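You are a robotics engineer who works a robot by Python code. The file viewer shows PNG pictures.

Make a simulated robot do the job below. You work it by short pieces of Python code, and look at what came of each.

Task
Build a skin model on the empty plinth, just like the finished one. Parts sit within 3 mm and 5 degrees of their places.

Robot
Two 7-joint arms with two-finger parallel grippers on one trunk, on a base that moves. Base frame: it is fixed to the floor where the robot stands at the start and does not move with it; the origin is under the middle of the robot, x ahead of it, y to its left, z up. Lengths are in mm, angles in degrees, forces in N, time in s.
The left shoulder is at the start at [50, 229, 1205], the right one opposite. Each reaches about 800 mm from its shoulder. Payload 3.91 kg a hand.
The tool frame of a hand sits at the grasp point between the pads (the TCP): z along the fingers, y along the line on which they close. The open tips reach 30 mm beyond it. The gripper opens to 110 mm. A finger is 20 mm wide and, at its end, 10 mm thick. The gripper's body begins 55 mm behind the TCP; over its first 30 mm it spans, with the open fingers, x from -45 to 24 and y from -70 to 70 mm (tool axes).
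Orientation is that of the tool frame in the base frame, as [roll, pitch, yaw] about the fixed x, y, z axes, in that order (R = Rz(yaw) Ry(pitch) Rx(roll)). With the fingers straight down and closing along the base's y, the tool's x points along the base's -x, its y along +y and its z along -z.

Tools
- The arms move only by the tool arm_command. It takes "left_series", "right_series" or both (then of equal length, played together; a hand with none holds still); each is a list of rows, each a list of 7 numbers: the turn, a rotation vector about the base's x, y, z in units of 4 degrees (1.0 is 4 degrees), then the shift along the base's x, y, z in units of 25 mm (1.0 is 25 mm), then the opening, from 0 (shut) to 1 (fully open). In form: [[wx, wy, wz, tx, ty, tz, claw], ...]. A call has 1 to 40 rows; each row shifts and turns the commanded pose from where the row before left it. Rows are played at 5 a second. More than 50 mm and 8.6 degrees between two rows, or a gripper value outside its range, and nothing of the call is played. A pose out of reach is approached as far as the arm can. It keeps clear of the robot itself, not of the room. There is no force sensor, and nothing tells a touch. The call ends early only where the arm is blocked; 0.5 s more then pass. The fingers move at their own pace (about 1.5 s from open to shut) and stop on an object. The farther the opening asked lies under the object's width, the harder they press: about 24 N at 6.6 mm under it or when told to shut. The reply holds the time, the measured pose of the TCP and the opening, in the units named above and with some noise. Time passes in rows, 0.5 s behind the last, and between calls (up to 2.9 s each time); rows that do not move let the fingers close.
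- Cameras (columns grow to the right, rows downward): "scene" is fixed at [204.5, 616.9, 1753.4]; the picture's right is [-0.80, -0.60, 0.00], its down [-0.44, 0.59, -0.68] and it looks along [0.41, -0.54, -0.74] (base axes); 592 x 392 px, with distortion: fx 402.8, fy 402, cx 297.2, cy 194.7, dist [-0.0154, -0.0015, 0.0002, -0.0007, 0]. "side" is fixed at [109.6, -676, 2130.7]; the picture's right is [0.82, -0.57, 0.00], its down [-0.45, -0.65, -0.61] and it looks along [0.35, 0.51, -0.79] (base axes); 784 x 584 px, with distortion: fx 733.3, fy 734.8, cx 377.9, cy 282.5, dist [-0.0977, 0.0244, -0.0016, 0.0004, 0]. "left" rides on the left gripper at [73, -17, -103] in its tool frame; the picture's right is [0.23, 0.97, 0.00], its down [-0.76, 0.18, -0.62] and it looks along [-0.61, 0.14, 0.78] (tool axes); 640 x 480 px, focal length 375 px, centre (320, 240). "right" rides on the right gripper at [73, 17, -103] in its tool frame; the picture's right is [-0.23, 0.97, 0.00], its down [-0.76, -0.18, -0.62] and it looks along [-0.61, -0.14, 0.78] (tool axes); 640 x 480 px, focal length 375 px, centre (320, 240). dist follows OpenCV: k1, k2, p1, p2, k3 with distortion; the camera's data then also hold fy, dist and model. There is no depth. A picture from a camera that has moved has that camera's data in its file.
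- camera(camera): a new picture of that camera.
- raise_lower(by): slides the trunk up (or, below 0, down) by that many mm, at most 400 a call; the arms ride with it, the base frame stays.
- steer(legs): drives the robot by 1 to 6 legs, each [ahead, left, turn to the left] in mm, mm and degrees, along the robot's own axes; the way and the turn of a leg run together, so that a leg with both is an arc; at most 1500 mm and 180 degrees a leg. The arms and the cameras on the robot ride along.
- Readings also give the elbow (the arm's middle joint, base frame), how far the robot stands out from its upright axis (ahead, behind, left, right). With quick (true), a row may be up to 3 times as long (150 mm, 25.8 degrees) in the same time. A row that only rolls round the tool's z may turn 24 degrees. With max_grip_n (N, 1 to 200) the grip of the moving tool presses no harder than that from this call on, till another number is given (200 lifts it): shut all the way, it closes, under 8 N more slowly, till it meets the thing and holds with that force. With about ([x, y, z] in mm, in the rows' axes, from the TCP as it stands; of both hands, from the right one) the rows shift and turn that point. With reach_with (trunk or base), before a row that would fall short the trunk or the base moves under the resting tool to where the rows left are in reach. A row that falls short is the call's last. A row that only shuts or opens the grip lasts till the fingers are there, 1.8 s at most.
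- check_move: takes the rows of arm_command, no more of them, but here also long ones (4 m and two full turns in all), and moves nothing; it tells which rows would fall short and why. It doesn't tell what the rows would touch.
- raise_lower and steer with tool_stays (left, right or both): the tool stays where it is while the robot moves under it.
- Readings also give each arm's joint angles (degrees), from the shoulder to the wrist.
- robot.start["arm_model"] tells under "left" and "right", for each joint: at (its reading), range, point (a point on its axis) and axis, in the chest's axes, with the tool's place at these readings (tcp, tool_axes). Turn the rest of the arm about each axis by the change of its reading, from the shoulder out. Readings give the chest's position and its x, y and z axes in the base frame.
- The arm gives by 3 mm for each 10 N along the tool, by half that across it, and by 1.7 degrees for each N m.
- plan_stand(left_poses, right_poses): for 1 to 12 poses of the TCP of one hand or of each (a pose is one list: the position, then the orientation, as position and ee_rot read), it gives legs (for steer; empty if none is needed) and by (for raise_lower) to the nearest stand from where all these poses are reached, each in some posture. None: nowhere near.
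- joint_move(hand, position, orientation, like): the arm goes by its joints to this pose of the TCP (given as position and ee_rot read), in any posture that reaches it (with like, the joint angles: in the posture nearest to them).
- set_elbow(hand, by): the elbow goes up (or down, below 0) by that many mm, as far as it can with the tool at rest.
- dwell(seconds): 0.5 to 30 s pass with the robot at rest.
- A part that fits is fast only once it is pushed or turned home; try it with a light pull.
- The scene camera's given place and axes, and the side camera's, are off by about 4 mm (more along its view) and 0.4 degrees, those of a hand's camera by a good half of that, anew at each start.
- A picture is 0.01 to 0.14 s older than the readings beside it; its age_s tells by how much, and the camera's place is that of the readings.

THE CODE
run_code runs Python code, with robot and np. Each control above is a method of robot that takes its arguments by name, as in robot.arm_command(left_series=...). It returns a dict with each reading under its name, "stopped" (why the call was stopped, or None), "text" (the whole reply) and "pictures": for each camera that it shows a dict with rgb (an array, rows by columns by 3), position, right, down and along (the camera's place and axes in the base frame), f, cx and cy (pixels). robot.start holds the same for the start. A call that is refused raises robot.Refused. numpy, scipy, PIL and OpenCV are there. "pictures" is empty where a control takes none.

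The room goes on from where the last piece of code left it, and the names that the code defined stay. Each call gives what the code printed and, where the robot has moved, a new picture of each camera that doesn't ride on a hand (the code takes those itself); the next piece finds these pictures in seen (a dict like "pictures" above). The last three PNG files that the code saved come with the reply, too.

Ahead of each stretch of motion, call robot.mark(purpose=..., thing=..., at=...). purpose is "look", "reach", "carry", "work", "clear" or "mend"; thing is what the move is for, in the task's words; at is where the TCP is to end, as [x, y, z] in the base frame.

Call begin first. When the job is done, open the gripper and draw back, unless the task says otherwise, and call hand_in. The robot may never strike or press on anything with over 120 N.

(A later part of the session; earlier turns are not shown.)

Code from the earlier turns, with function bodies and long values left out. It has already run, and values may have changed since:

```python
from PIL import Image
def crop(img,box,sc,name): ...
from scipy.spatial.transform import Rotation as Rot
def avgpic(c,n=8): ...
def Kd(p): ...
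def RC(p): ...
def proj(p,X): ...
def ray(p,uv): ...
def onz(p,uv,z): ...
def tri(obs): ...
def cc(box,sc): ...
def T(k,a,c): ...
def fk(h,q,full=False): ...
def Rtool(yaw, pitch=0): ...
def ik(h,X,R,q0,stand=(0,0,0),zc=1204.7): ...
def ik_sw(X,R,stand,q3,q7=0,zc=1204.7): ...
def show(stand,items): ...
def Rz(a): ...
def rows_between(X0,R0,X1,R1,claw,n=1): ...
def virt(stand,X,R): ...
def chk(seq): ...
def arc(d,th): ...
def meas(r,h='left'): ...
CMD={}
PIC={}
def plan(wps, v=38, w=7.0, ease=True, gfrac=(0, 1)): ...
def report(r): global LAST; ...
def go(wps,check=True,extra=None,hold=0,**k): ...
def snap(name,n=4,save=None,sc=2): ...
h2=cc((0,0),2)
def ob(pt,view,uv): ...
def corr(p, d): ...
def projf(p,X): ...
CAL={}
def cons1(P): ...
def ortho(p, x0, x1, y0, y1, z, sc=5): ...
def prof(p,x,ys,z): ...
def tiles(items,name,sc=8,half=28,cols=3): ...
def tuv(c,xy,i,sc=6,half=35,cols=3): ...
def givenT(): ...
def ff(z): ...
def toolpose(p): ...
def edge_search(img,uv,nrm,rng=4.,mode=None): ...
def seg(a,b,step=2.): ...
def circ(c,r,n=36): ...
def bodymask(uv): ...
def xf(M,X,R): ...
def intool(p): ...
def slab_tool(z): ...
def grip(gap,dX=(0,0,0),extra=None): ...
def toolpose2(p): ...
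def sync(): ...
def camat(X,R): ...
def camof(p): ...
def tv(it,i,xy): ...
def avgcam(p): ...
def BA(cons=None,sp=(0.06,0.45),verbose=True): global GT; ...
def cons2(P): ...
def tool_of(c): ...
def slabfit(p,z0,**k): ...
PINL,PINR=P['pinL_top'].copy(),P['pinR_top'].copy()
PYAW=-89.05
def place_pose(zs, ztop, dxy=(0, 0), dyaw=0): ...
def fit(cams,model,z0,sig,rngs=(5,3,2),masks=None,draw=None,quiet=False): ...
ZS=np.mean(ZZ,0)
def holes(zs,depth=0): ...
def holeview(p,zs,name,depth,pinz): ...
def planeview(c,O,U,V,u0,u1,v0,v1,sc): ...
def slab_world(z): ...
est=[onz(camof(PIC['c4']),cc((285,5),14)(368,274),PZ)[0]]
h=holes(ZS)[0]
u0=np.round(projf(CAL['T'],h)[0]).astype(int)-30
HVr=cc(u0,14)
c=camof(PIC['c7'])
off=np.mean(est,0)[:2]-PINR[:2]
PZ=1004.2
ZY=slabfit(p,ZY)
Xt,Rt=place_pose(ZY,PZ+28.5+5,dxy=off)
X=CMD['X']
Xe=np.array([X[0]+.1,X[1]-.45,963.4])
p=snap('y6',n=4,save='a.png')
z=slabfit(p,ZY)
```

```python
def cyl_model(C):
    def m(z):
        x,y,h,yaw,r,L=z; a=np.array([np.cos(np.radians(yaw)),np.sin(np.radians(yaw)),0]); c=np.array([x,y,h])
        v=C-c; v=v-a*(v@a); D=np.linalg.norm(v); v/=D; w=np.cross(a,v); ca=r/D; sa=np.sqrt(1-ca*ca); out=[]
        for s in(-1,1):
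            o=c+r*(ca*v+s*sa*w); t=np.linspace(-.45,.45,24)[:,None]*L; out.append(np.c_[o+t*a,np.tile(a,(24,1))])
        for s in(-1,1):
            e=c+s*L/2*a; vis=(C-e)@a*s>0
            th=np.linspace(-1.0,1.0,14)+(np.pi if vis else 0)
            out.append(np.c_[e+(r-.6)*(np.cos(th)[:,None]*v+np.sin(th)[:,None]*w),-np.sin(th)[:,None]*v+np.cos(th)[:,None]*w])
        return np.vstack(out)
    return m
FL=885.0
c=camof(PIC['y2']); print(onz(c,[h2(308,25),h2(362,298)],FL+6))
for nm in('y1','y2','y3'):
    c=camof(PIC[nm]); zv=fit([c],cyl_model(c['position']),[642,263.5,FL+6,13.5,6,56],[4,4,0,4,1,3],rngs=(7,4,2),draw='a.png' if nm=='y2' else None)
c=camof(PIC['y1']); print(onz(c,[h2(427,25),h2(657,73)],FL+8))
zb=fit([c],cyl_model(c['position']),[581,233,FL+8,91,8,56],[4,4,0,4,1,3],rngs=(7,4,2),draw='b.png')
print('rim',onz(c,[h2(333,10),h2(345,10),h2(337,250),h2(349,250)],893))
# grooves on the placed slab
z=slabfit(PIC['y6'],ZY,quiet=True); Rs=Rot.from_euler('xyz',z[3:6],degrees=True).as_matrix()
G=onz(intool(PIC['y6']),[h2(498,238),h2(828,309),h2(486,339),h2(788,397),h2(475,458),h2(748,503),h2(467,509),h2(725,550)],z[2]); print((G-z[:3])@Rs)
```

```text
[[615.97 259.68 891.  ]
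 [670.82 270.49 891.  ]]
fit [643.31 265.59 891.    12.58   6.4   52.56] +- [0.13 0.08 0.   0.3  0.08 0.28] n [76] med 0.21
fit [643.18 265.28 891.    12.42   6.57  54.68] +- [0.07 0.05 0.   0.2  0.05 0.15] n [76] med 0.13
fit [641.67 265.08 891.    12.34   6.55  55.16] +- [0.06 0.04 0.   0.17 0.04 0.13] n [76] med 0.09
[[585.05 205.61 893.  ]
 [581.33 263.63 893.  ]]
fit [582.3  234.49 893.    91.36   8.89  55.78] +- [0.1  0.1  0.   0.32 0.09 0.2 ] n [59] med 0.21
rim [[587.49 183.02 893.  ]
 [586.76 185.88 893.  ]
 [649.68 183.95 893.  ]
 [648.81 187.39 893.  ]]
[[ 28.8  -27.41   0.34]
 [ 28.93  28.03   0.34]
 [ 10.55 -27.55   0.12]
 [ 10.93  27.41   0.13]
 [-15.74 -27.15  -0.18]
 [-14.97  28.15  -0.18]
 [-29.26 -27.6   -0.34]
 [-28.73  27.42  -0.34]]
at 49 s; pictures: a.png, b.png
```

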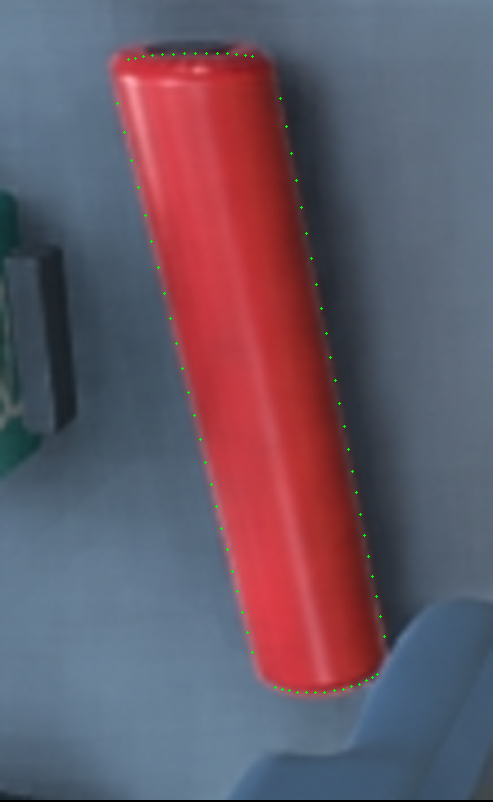

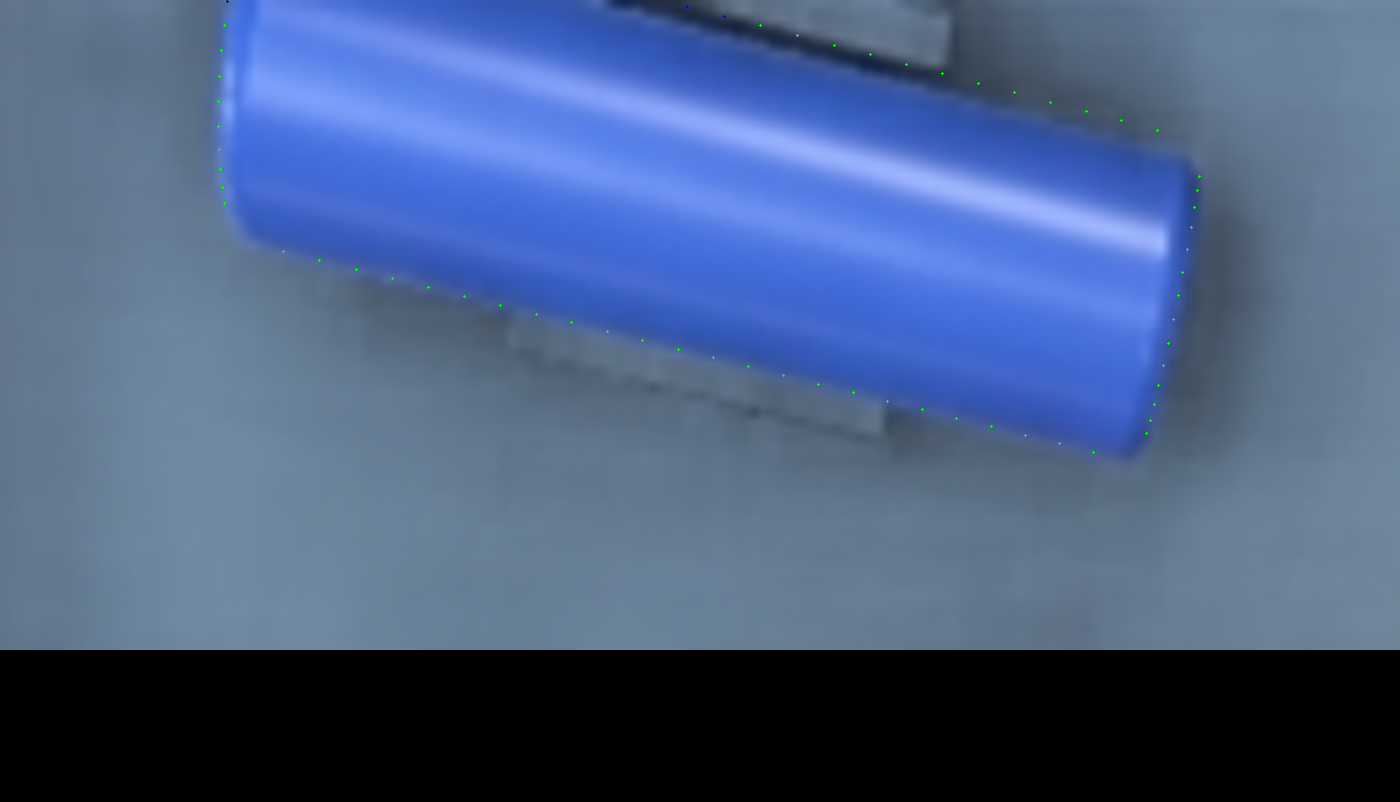

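```python
X=CMD['X'].copy(); YC=X+CMD['R']@z[:3]; print('yellow centre',YC)
robot.mark(purpose='clear',thing='yellow fat layer of the skin model',at=[607,-345,1050])
r=grip(70)
p=snap('y7',n=2); z=slabfit(p,ZY)
robot.mark(purpose='reach',thing='red vessel (artery) of the skin model',at=[642.5,265.3,921])
RV=np.array([642.5,265.3,891.])
r=go([((X[0],X[1],1025),None,72),((X[0]+8,X[1]+60,1062),None,72),((640,150,1050),Rtool(-79),70),(RV+[0,-4,95],Rtool(-77.6),68),(RV+[0,0,56],Rtool(-77.6),68)],v=40)
p=snap('v1',n=4,save='a.png'); sync()
c=camof(p); zv=fit([c],cyl_model(c['position']),[*RV,12.4,6.3,55.5],[4,4,0,4,1,3],rngs=(7,4,2),draw='b.png')
```

```text
yellow centre [ 607.39 -347.1   950.55]
t 49.4 stop None X [ 607.4 -351.5  964.2] err [ 0.11 -0.37  0.26] rot err [-0.05  0.05  0.03] gap 69.6 q [85.5, 9.4, -91.1, 48.3, -92.3, 86.0, -5.6] chest [119.1, 11.1, 1202.2]
y7 cam in tool(meas) [  73.05  -17.41 -102.95] (cmd) [  73.31  -17.64 -103.27] along [-608.41  140.36  781.15] right [226.53 974.03   1.31]
fit [-4.04 -0.21 13.44  0.    0.64 -0.3   3.95  4.6  12.  ] +- [0.1  0.04 0.17 0.   0.22 0.06 0.07 1.   0.  ] n [126] med 0.14
21 rows
t 54.1 stop None X [642.5 266.8 946.6] err [ 0.   1.5 -0.4] rot err [ 0.36 -0.23  0.2 ] gap 68.2 q [88.3, 122.0, -100.5, 116.3, -95.0, 78.9, -38.0] chest [119.1, 12.1, 1195.8]
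v1 cam in tool(meas) [  73.85  -16.6  -104.  ] (cmd) [  72.87  -16.64 -103.3 ] along [-607.21  141.04  781.96] right [225.77 974.12  -0.38]
sync [641.96 266.6  946.85] [-179.7     0.3   -77.45] dX [-0.54  1.3  -0.15] dR [ 0.35 -0.23  0.15]
fit [642.05 265.27 891.    12.25   6.43  55.83] +- [0.08 0.06 0.   0.24 0.06 0.16] n [76] med 0.19
at 54 s; pictures: scene, side, a.png, b.png
```

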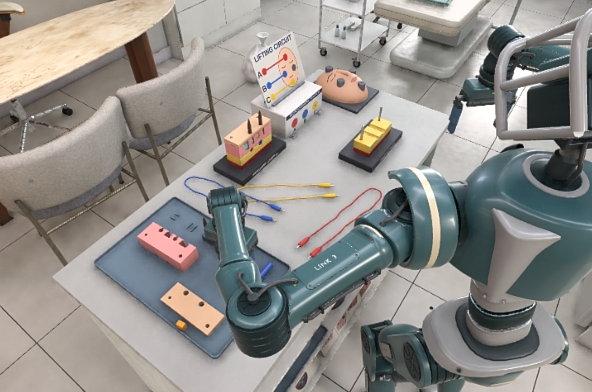

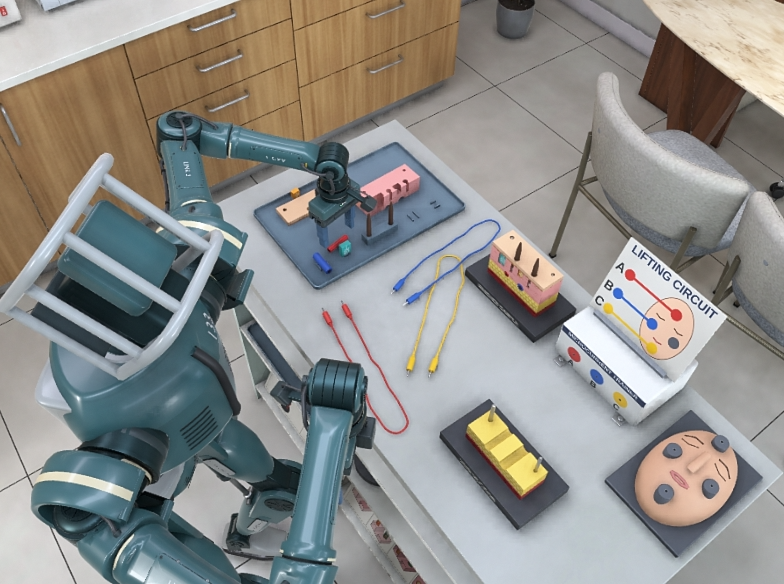

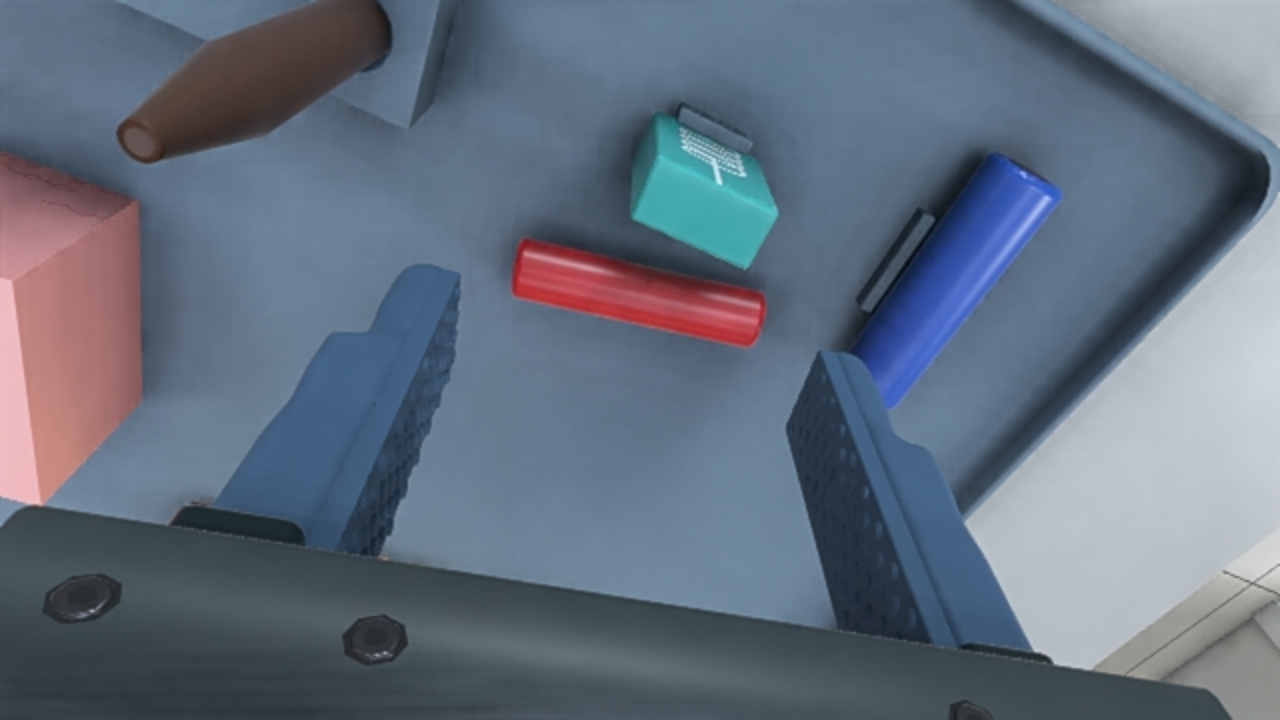

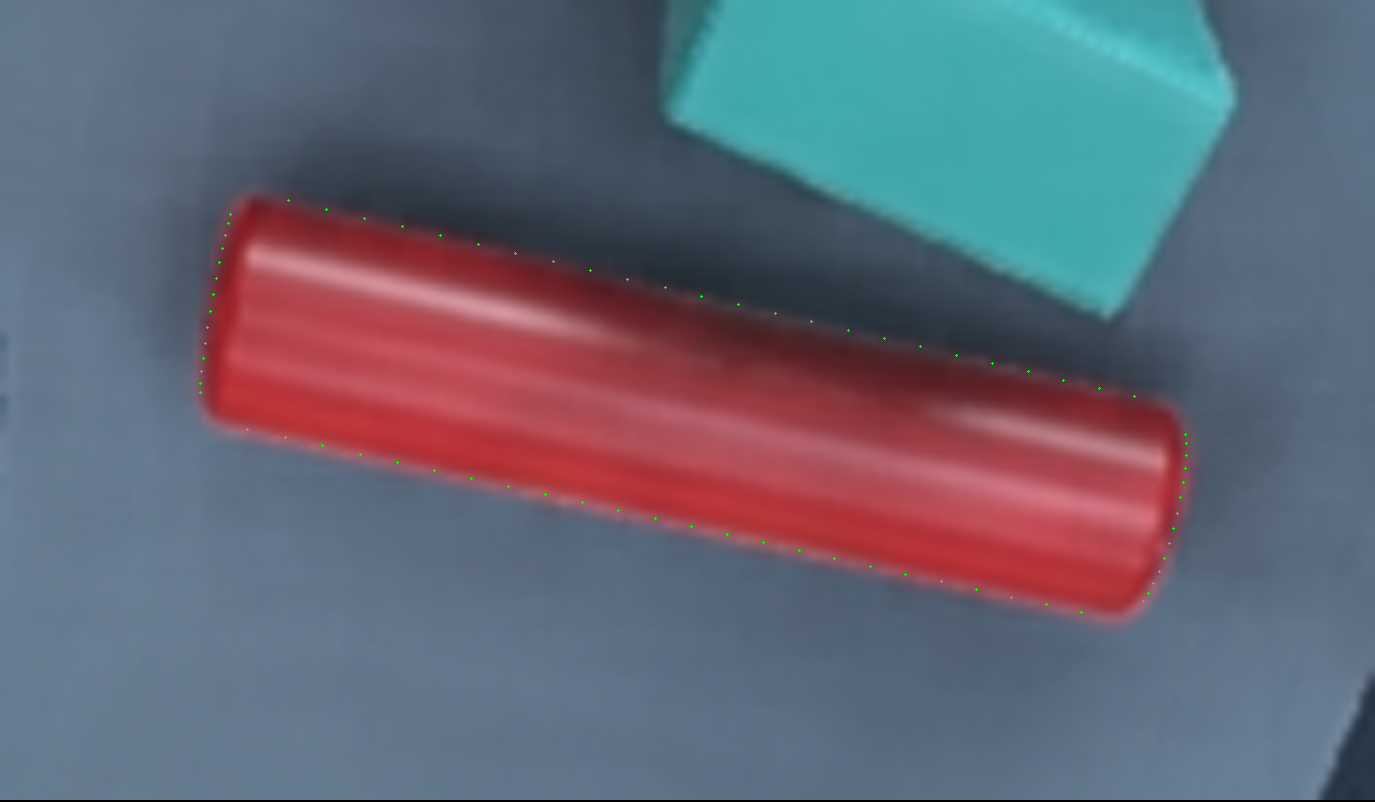

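```python
r=go([((zv[0],zv[1],920.8),Rtool(zv[3]-90),63)],v=13)
r=grip(0)
p=snap('v2',n=4,save='a.png'); sync()
def cyl_tool(p,z0,r,draw=None):
    c=intool(p); return fit([c],cyl_model(c['position']),z0,[4,3,4,4,.3,.3],rngs=(6,3,2),draw=draw)
zt=cyl_tool(p,[0,0,29.5,90,6.35,55.8],6,draw='b.png')
```

```text
5 rows
t 55.7 stop None X [642.5 265.1 921.8] err [ 0.45 -0.17  1.  ] rot err [0.2  0.04 0.35] gap 63.7 q [87.3, 120.4, -105.0, 115.0, -96.3, 73.8, -37.3] chest [119.0, 12.1, 1195.9]
t 56.6 stop None X [642.6 265.2 921.8] err [ 0.55 -0.07  1.  ] rot err [0.1  0.02 0.25] gap 55.1 q [87.1, 120.4, -105.0, 115.0, -96.3, 73.7, -37.4] chest [119.0, 12.1, 1195.9]
v2 cam in tool(meas) [  74.21  -17.21 -102.13] (cmd) [  74.5   -18.06 -103.  ] along [-608.17  142.24  781.06] right [226.65 974.04  -0.9 ]
sync [642.31 264.94 921.17] [179.98   0.13 -77.52] dX [ 0.26 -0.34  0.37] dR [0.13 0.05 0.23]
fit [-1.34 -0.18 31.82 89.54  6.51 55.74] +- [0.44 0.11 0.8  0.21 0.06 0.29] n [76] med 0.12
at 57 s; pictures: scene, side, a.png, b.png
```

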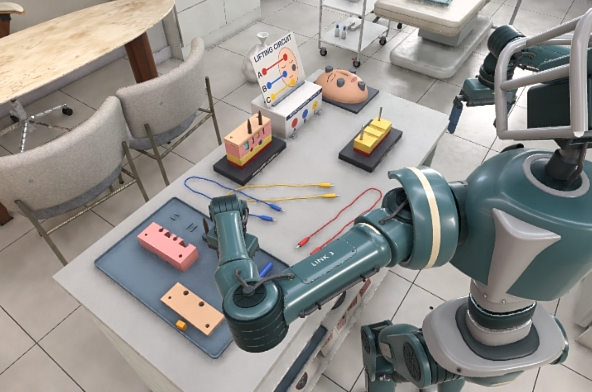

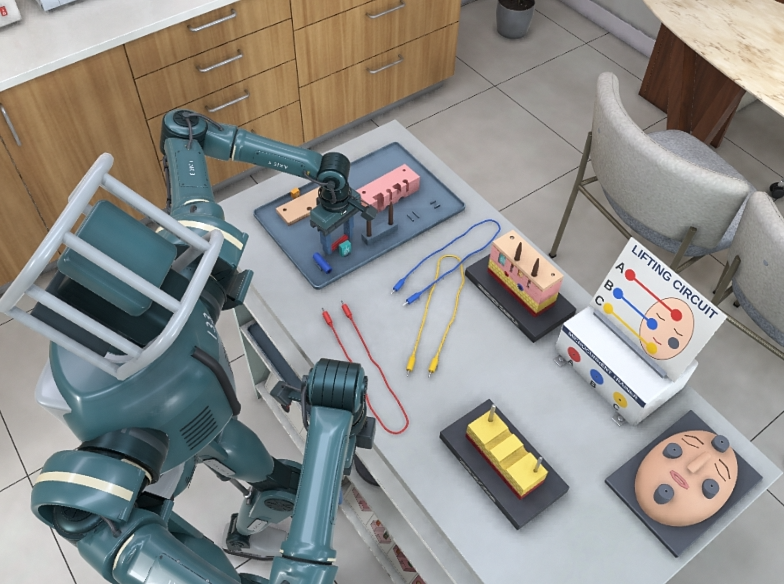

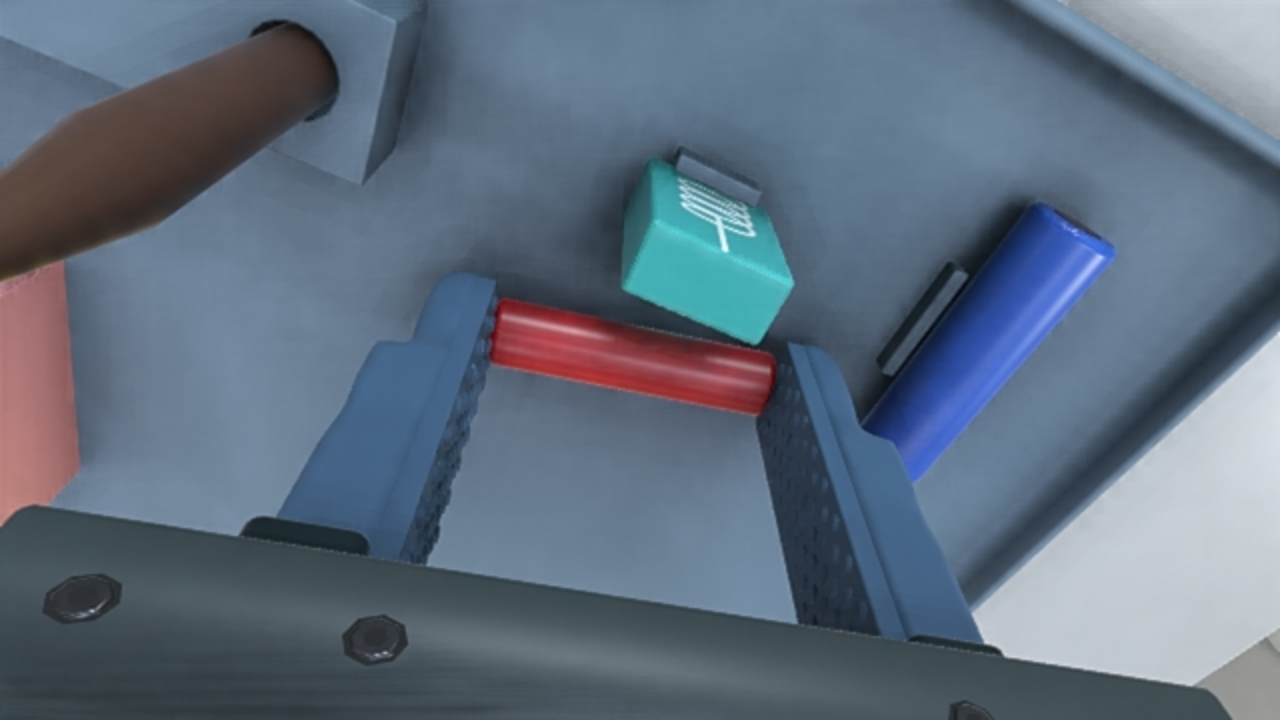

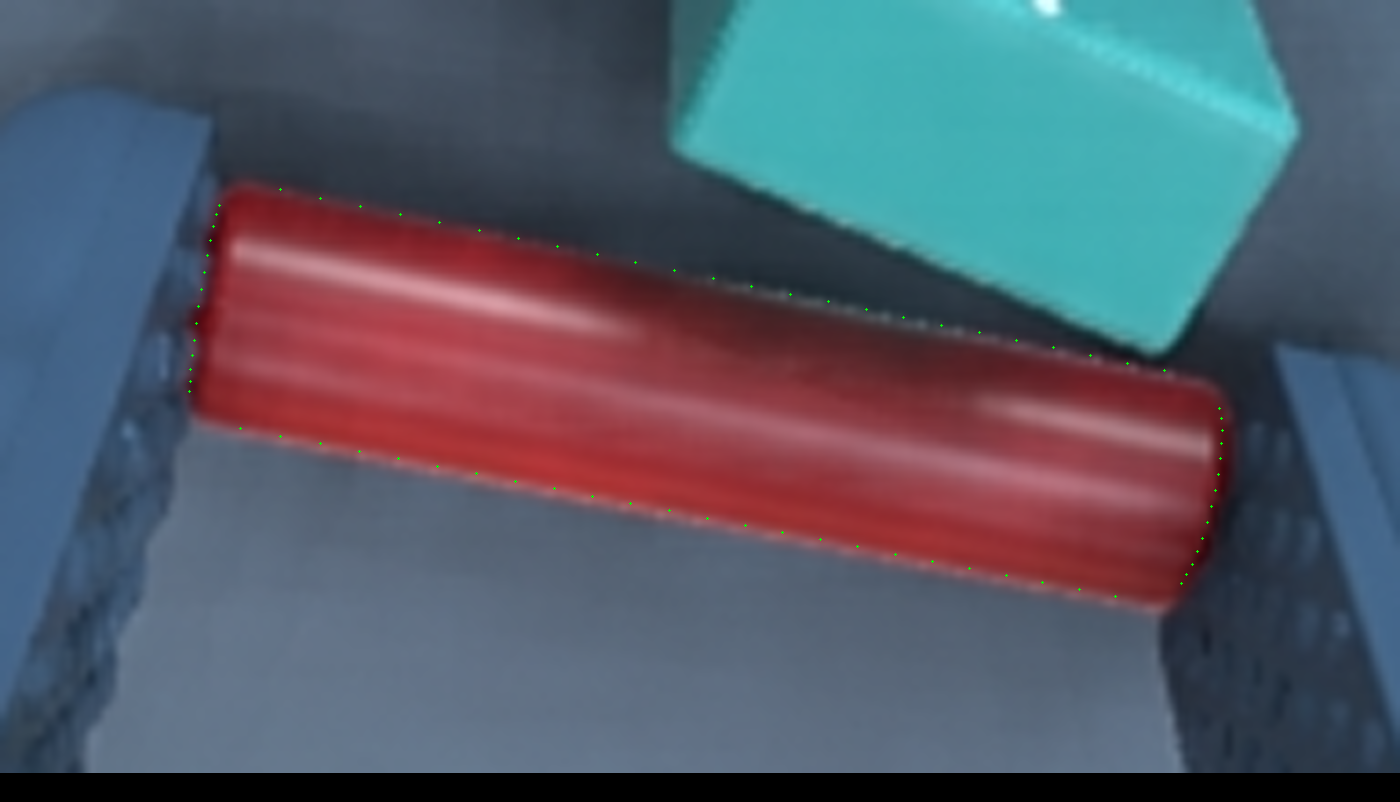

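```python
GR=YC+Rtool(PYAW)@[-22,0,0]; print(GR)
robot.mark(purpose='carry',thing='red vessel (artery) of the skin model',at=[float(GR[0]),float(GR[1]),981])
X=CMD['X'].copy(); Rp=Rtool(PYAW-.3)
r=go([(X+[0,0,70],None,0),((640,190,1045),Rtool(-79),0),((612,-270,1062),Rp,0),(GR+[0,0,92],Rp,0),(GR+[0,0,46],Rp,0)],v=40)
p=snap('v3',n=4,save='a.png'); sync()
c=intool(p); zt=fit([c],cyl_model(c['position']),[0,0,30,90,6.4,55.8],[4,3,0,4,.3,.3],rngs=(6,3,2))
def yel_tool(z):
    x,y,h,rx,ry,rz=z
    S=[seg((-75,s*28,0),(-30,s*28,0)) for s in(-1,1)]+[seg((-14,s*28,0),(10,s*28,0)) for s in(-1,1)]+[seg((30,s*28,0),(75,s*28,0)) for s in(-1,1)]+[seg((u,-26,0),(u,26,0)) for u in(-75,-29,-15,11,29,75)]
    return xf(np.vstack(S),np.array([x,y,h]),Rot.from_euler('xyz',[rx,ry,rz],degrees=True).as_matrix())
def guess_tool(C,Rw):
    return np.r_[CMD['R'].T@(C-CMD['X']),Rot.from_matrix(CMD['R'].T@Rw).as_euler('xyz',degrees=True)]
g=guess_tool(YC,Rtool(PYAW)); print(g); zz=fit([c],yel_tool,g,[3,3,3,0,0,1],rngs=(4,3,2),draw='b.png')
```

```text
[ 607.03 -325.11  950.55]
21 rows
t 61.3 stop None X [ 606.8 -327.5  996.1] err [-0.23 -2.39 -0.45] rot err [-0.3   0.4  -0.25] gap 55.1 q [84.8, 16.1, -84.9, 59.3, -95.9, 90.4, -1.9] chest [118.1, 11.4, 1211.7]
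v3 cam in tool(meas) [  73.27  -17.67 -103.44] (cmd) [  75.2   -17.82 -103.25] along [-607.83  140.04  781.62] right [226.63 974.02   1.89]
sync [ 606.84 -327.24  996.09] [179.66  -0.28 -89.62] dX [-0.19 -2.14 -0.45] dR [-0.28  0.34 -0.28]
fit [-0.53 -0.17 30.   90.1   6.34 55.44] +- [0.06 0.09 0.   0.26 0.06 0.16] n [76] med 0.3
[19.64 -0.7  45.64  0.34 -0.27 -0.58]
fit [20.15 -0.84 45.52  0.34 -0.27 -0.38] +- [0.06 0.05 0.14 0.   0.   0.06] n [196] med 0.17
at 61 s; pictures: scene, side, a.png, b.png
```

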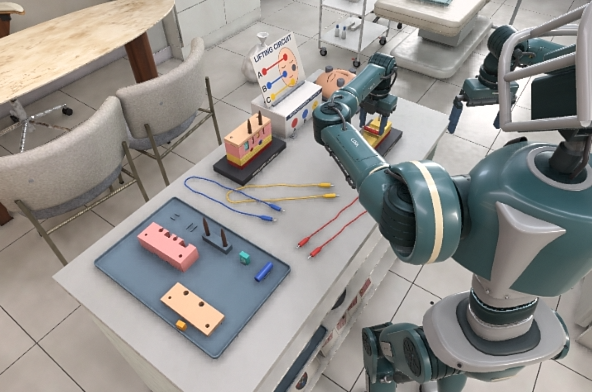

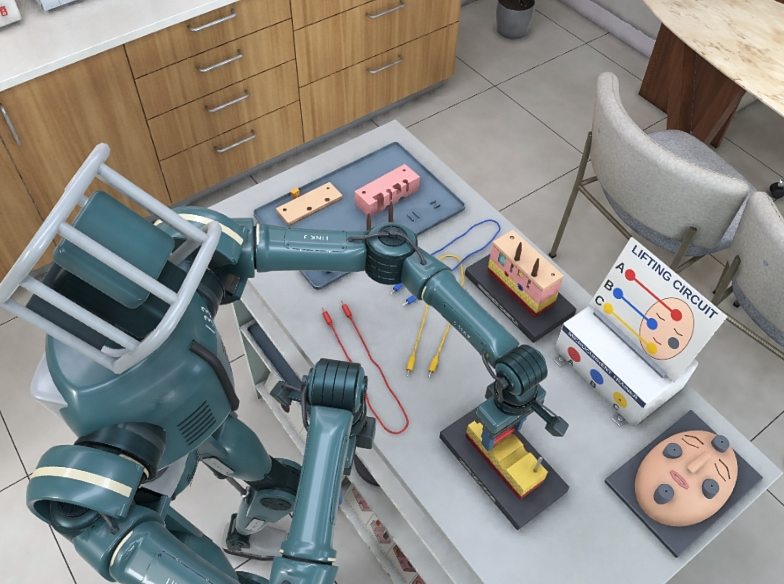

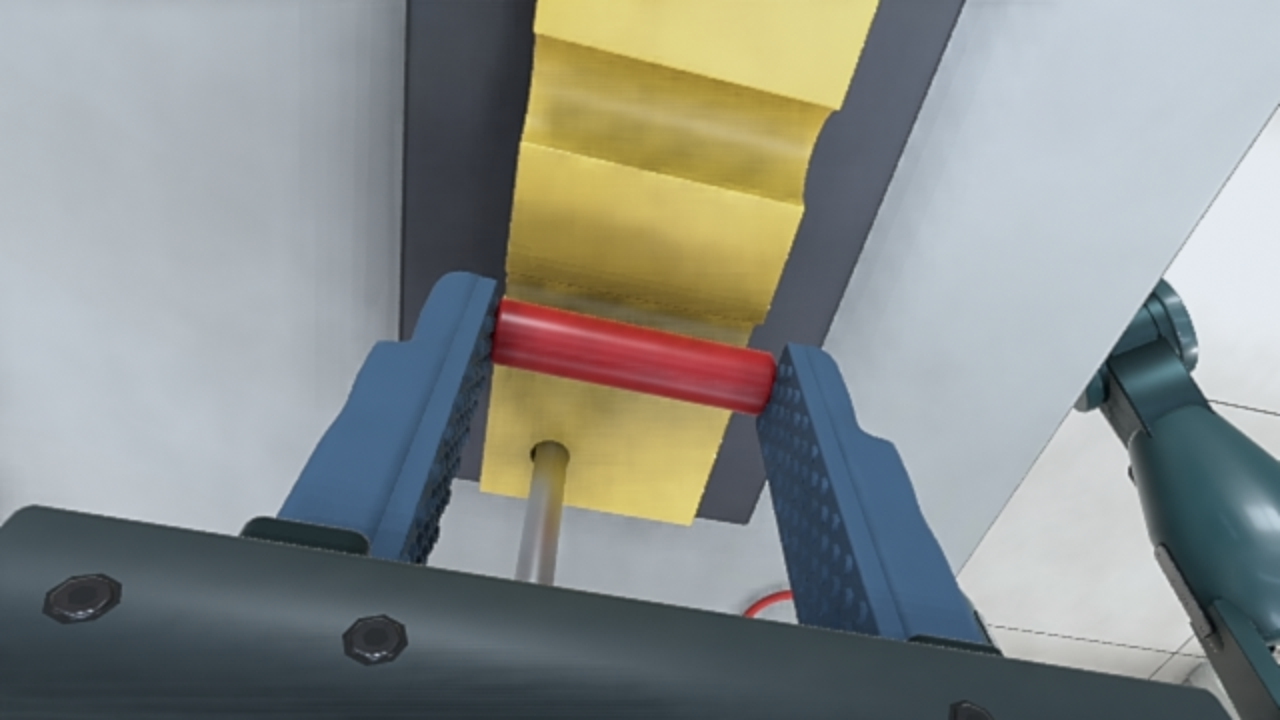

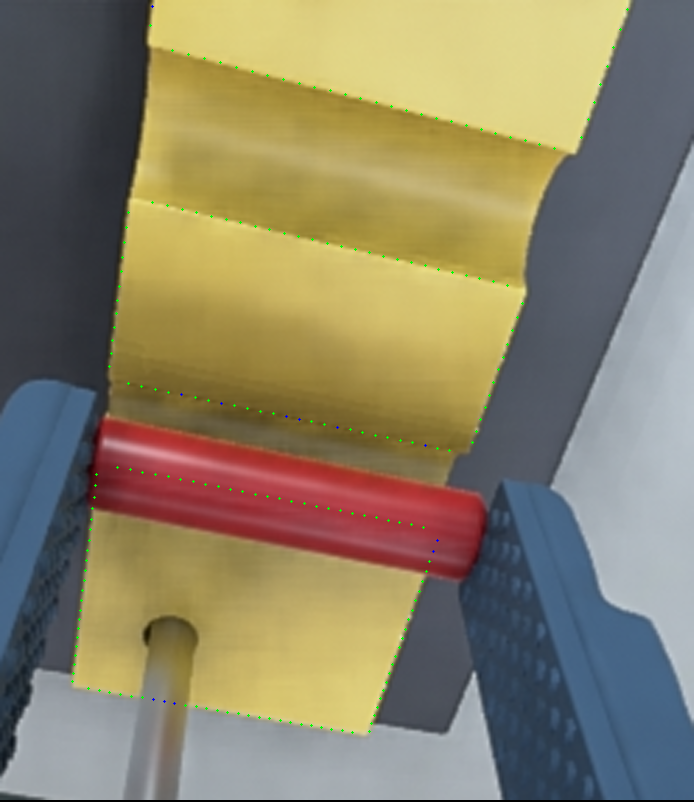

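```python
Rs=Rot.from_euler('xyz',zz[3:6],degrees=True).as_matrix()
d=CMD['R']@(zz[:3]+Rs@[-22,0,0]-zt[:3]); print(d)
Xe=CMD['X']+d+[0,0,0.1]
r=go([(Xe+[0,0,7],None,0),(Xe,None,0)],v=6)
p=snap('v4',n=3); c=intool(p); sync()
zt2=fit([c],cyl_model(c['position']),zt,[4,3,0,4,.3,.3],rngs=(6,3,2)); zz2=fit([c],yel_tool,guess_tool(YC,Rtool(PYAW)),[3,3,3,0,0,1],rngs=(4,3,2))
Image.fromarray(p['rgb'][:360]).resize((1280,720),Image.BICUBIC).save('a.png')
```

```text
[  0.43   1.25 -15.43]
5 rows
t 62.7 stop None X [ 607.8 -325.1  980.9] err [0.53 0.89 0.14] rot err [-0.02 -0.04  0.02] gap 55.1 q [83.4, 16.3, -85.5, 59.3, -96.5, 88.9, -2.0] chest [118.2, 11.4, 1211.7]
v4 cam in tool(meas) [  74.17  -17.44 -103.61] (cmd) [  73.23  -17.95 -103.79] along [-608.61  139.9   781.07] right [227.22 973.81   2.69]
sync [ 607.74 -325.24  981.01] [179.78  -0.25 -89.61] dX [0.47 0.75 0.24] dR [ 0.03 -0.12  0.02]
fit [-0.43 -0.31 30.   89.66  6.42 55.17] +- [0.05 0.09 0.   0.21 0.05 0.15] n [76] med 0.15
fit [21.8   0.25 30.    0.22 -0.24 -0.43] +- [0.05 0.04 0.12 0.   0.   0.06] n [205] med 0.16
at 63 s; pictures: scene, side, a.png
```

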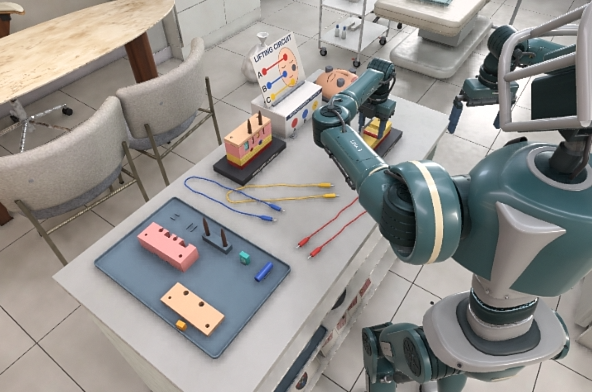

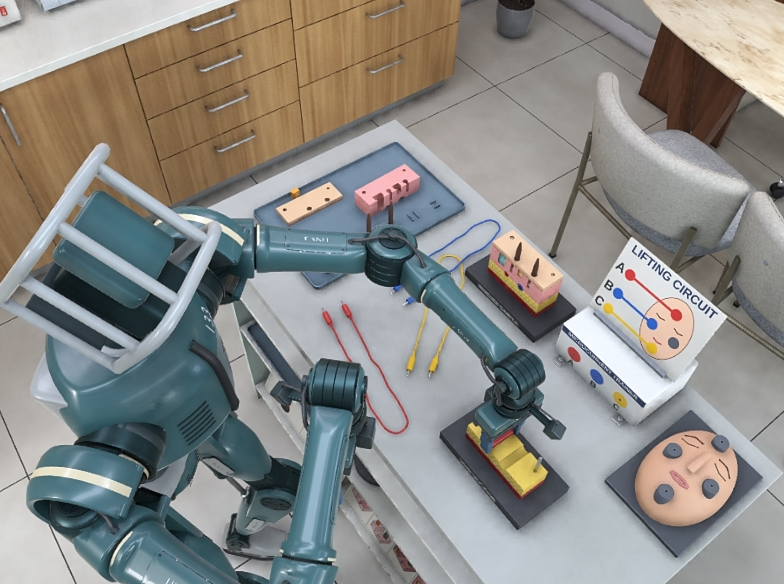

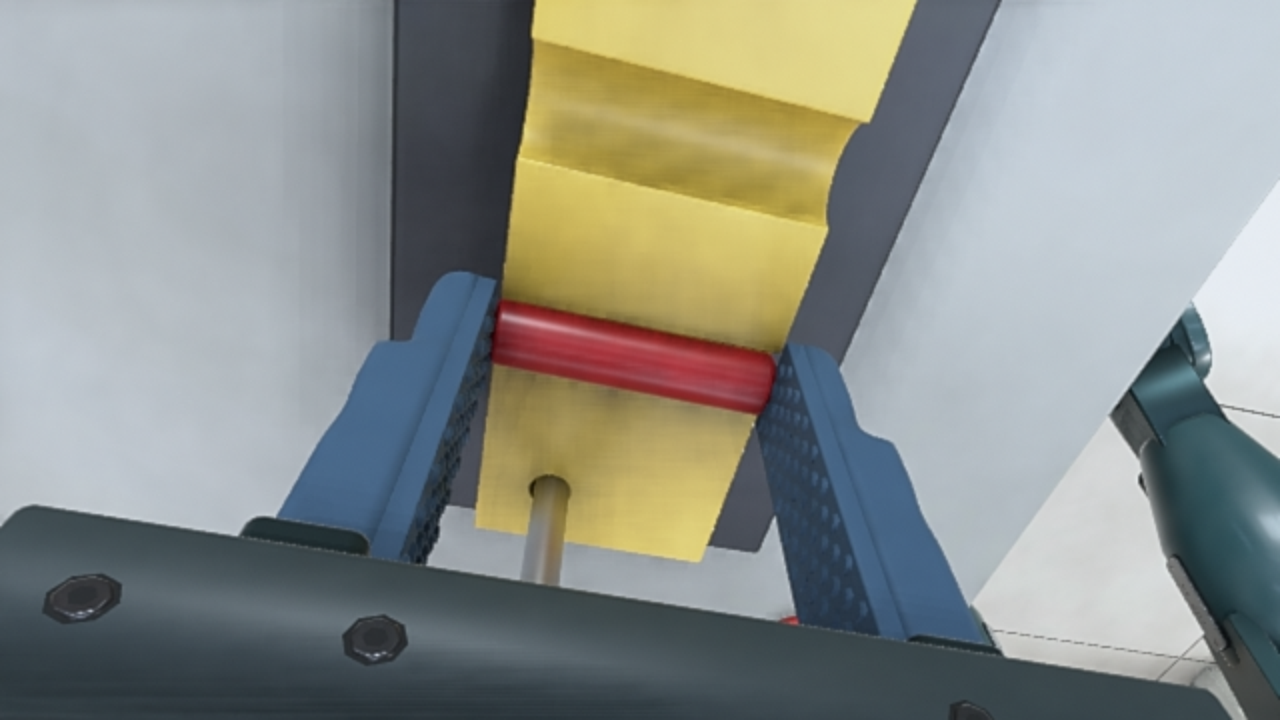

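```python
for nm in('v1','v2'):
    c=camof(PIC[nm]); zb=fit([c],cyl_model(c['position']),[583.2,234.5,FL+8,92,8.2,55.5],[4,4,0,4,.3,.3],rngs=(4,3,2))
BV=np.array([583.0,234.5,893.]); 
X=CMD['X'].copy()
robot.mark(purpose='clear',thing='red vessel (artery) of the skin model',at=[608,-320,1050])
r=grip(68)
p=snap('v5',n=3); c=intool(p); zt2=fit([c],cyl_model(c['position']),zt,[4,3,0,4,.3,.3],rngs=(6,3,2))
robot.mark(purpose='reach',thing='blue vessel (vein) of the skin model',at=[583,234.5,923])
r=go([((X[0],X[1],1040),None,68),((X[0]+2,X[1]+55,1062),Rtool(-85),68),((595,150,1030),Rtool(-8),68),(BV+[0,-4,90],Rtool(2),66),(BV+[0,0,56],Rtool(2),66)],v=40)
p=snap('b1',n=4,save='a.png'); sync()
c=camof(p); zb=fit([c],cyl_model(c['position']),[*BV,92,8.2,55.5],[4,4,0,4,.3,1],rngs=(5,3,2),draw='b.png')
```

```text
fit [582.98 234.9  893.    90.98   8.7   55.5 ] +- [0.08 0.13 0.   0.28 0.06 0.21] n [68] med 0.26
fit [583.23 235.28 893.    90.93   8.68  55.5 ] +- [0.07 0.17 0.   0.24 0.06 0.3 ] n [62] med 0.21
t 63.3 stop None X [ 607.9 -325.1  980.8] err [ 0.16  0.14 -0.21] rot err [-0.06  0.08  0.01] gap 68.1 q [83.4, 16.3, -85.5, 59.3, -96.5, 88.9, -2.1] chest [118.2, 11.4, 1211.7]
v5 cam in tool(meas) [  74.07  -17.44 -103.61] (cmd) [  73.83  -17.76 -103.45] along [-608.71  139.89  781.07] right [227.32 973.81   2.79]
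fit [-0.15 -0.36 30.   89.54  6.16 55.61] +- [0.05 0.07 0.   0.2  0.05 0.13] n [76] med 0.09
20 rows
t 67.7 stop None X [582.5 235.7 947.5] err [-0.5  1.2 -1.5] rot err [-0.1  0.1 -0.1] gap 66.0 q [82.0, 126.0, -101.8, 130.1, -98.2, 73.0, 51.3] chest [118.7, 11.6, 1210.2]
b1 cam in tool(meas) [  71.42  -16.75 -105.15] (cmd) [  71.17  -18.03 -103.5 ] along [-608.01  141.51  781.31] right [226.13 974.04  -0.49]
sync [581.33 235.14 948.37] [179.89   0.12   1.86] dX [-1.67  0.64 -0.63] dR [-0.11  0.12 -0.14]
fit [584.57 234.96 893.    88.17   8.34  55.51] +- [0.08 0.08 0.   0.27 0.07 0.17] n [75] med 0.39
at 68 s; pictures: scene, side, a.png, b.png
```

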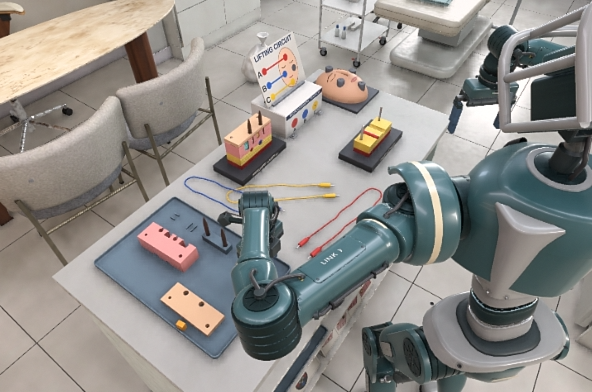

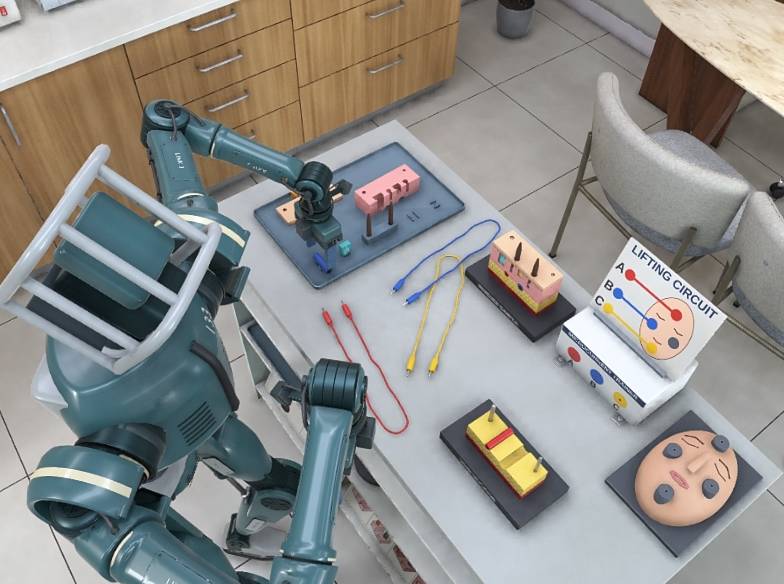

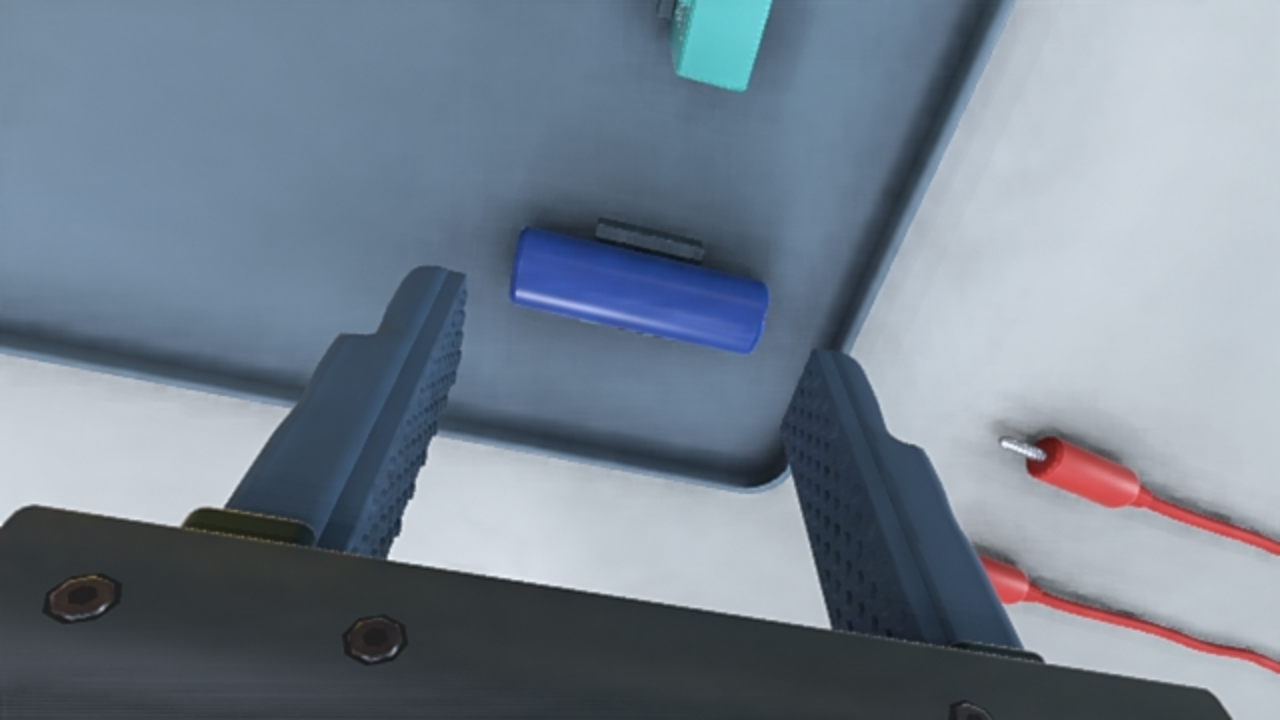

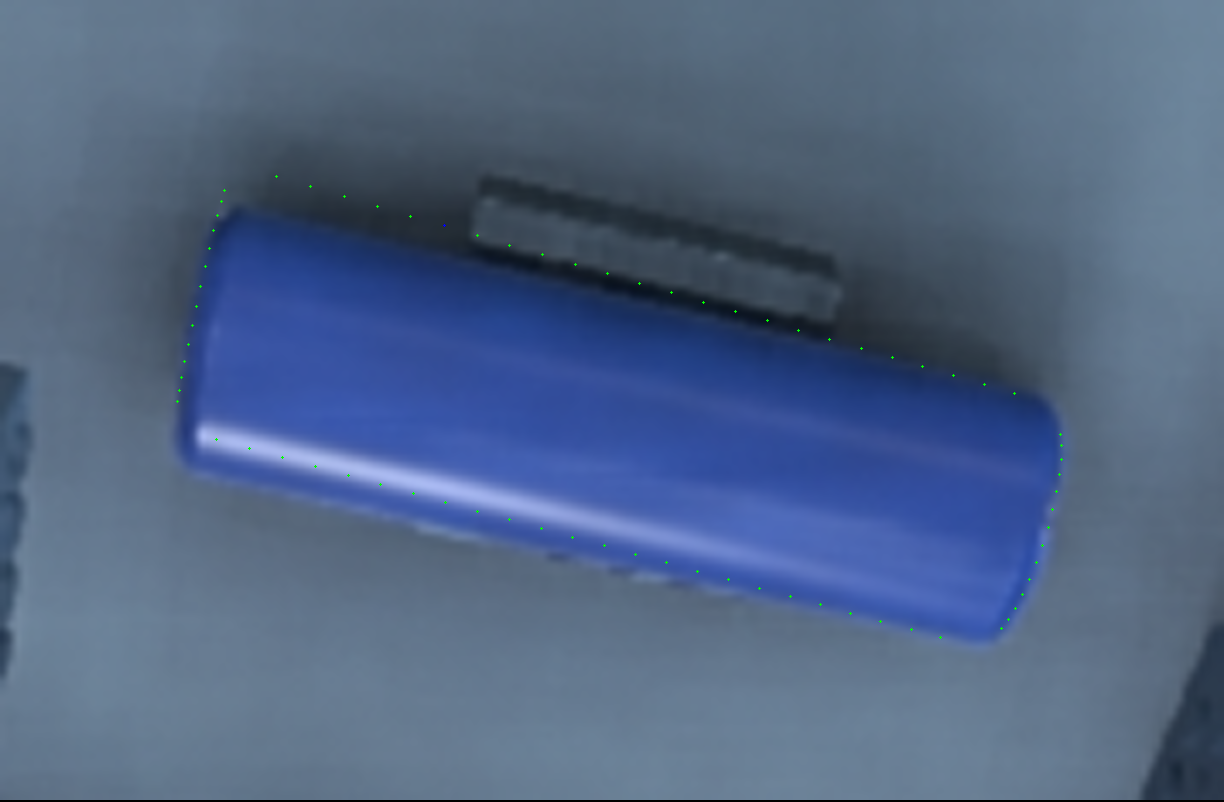

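```python
def blueimg(c):
    f=c['rgb'].astype(float); b=(f[...,2]-f[...,1])/(f[...,2]+f[...,1]+1); m=np.clip((b-.09)/.12,0,1)*200
    q=dict(c); q['rgb']=np.repeat(m[...,None],3,2).astype('u1'); return q
c=camof(PIC['b1']); zb=fit([blueimg(c)],cyl_model(c['position']),[583.5,235,893,91,8.2,55.5],[4,4,0,4,.3,1],rngs=(5,3,2),draw='b.png')
assert abs(zb[3]-91.3)<1.2 and abs(zb[0]-583.5)<1.5
r=go([((zb[0],zb[1],923.2),Rtool(zb[3]-90),63)],v=13)
r=grip(0)
p=snap('b2',n=4,save='a.png'); sync()
c=intool(p); zt=fit([blueimg(c)],cyl_model(c['position']),[0,0,CMD['X'][2]-893,90,8.2,55.6],[4,3,0,4,.3,.3],rngs=(6,3,2))
```

```text
fit [583.54 234.83 893.    91.33   8.83  56.17] +- [0.07 0.08 0.   0.23 0.06 0.15] n [76] med 0.18
4 rows
t 68.9 stop None X [586.6 236.  922.6] err [ 3.06  1.17 -0.6 ] rot err [-0.1  -0.    0.37] gap 63.2 q [81.0, 123.5, -106.4, 127.9, -101.1, 68.1, 52.3] chest [118.7, 11.6, 1210.2]
t 69.9 stop None X [586.3 235.7 922.7] err [ 2.76  0.87 -0.5 ] rot err [-0.1  -0.    0.37] gap 54.9 q [81.0, 123.5, -106.4, 128.0, -101.1, 68.1, 52.4] chest [118.7, 11.6, 1210.2]
b2 cam in tool(meas) [  71.11  -16.01 -105.13] (cmd) [  73.79  -17.45 -104.6 ] along [-607.01  141.49  782.05] right [227.01 973.86   0.1 ]
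sync [585.05 234.78 923.51] [179.92  -0.01   1.69] dX [ 1.51 -0.05  0.31] dR [-0.08 -0.01  0.35]
fit [-1.06  0.04 30.51 90.46  8.8  55.96] +- [0.06 0.08 0.   0.23 0.06 0.14] n [76] med 0.28
at 70 s; pictures: scene, side, b.png, a.png
```

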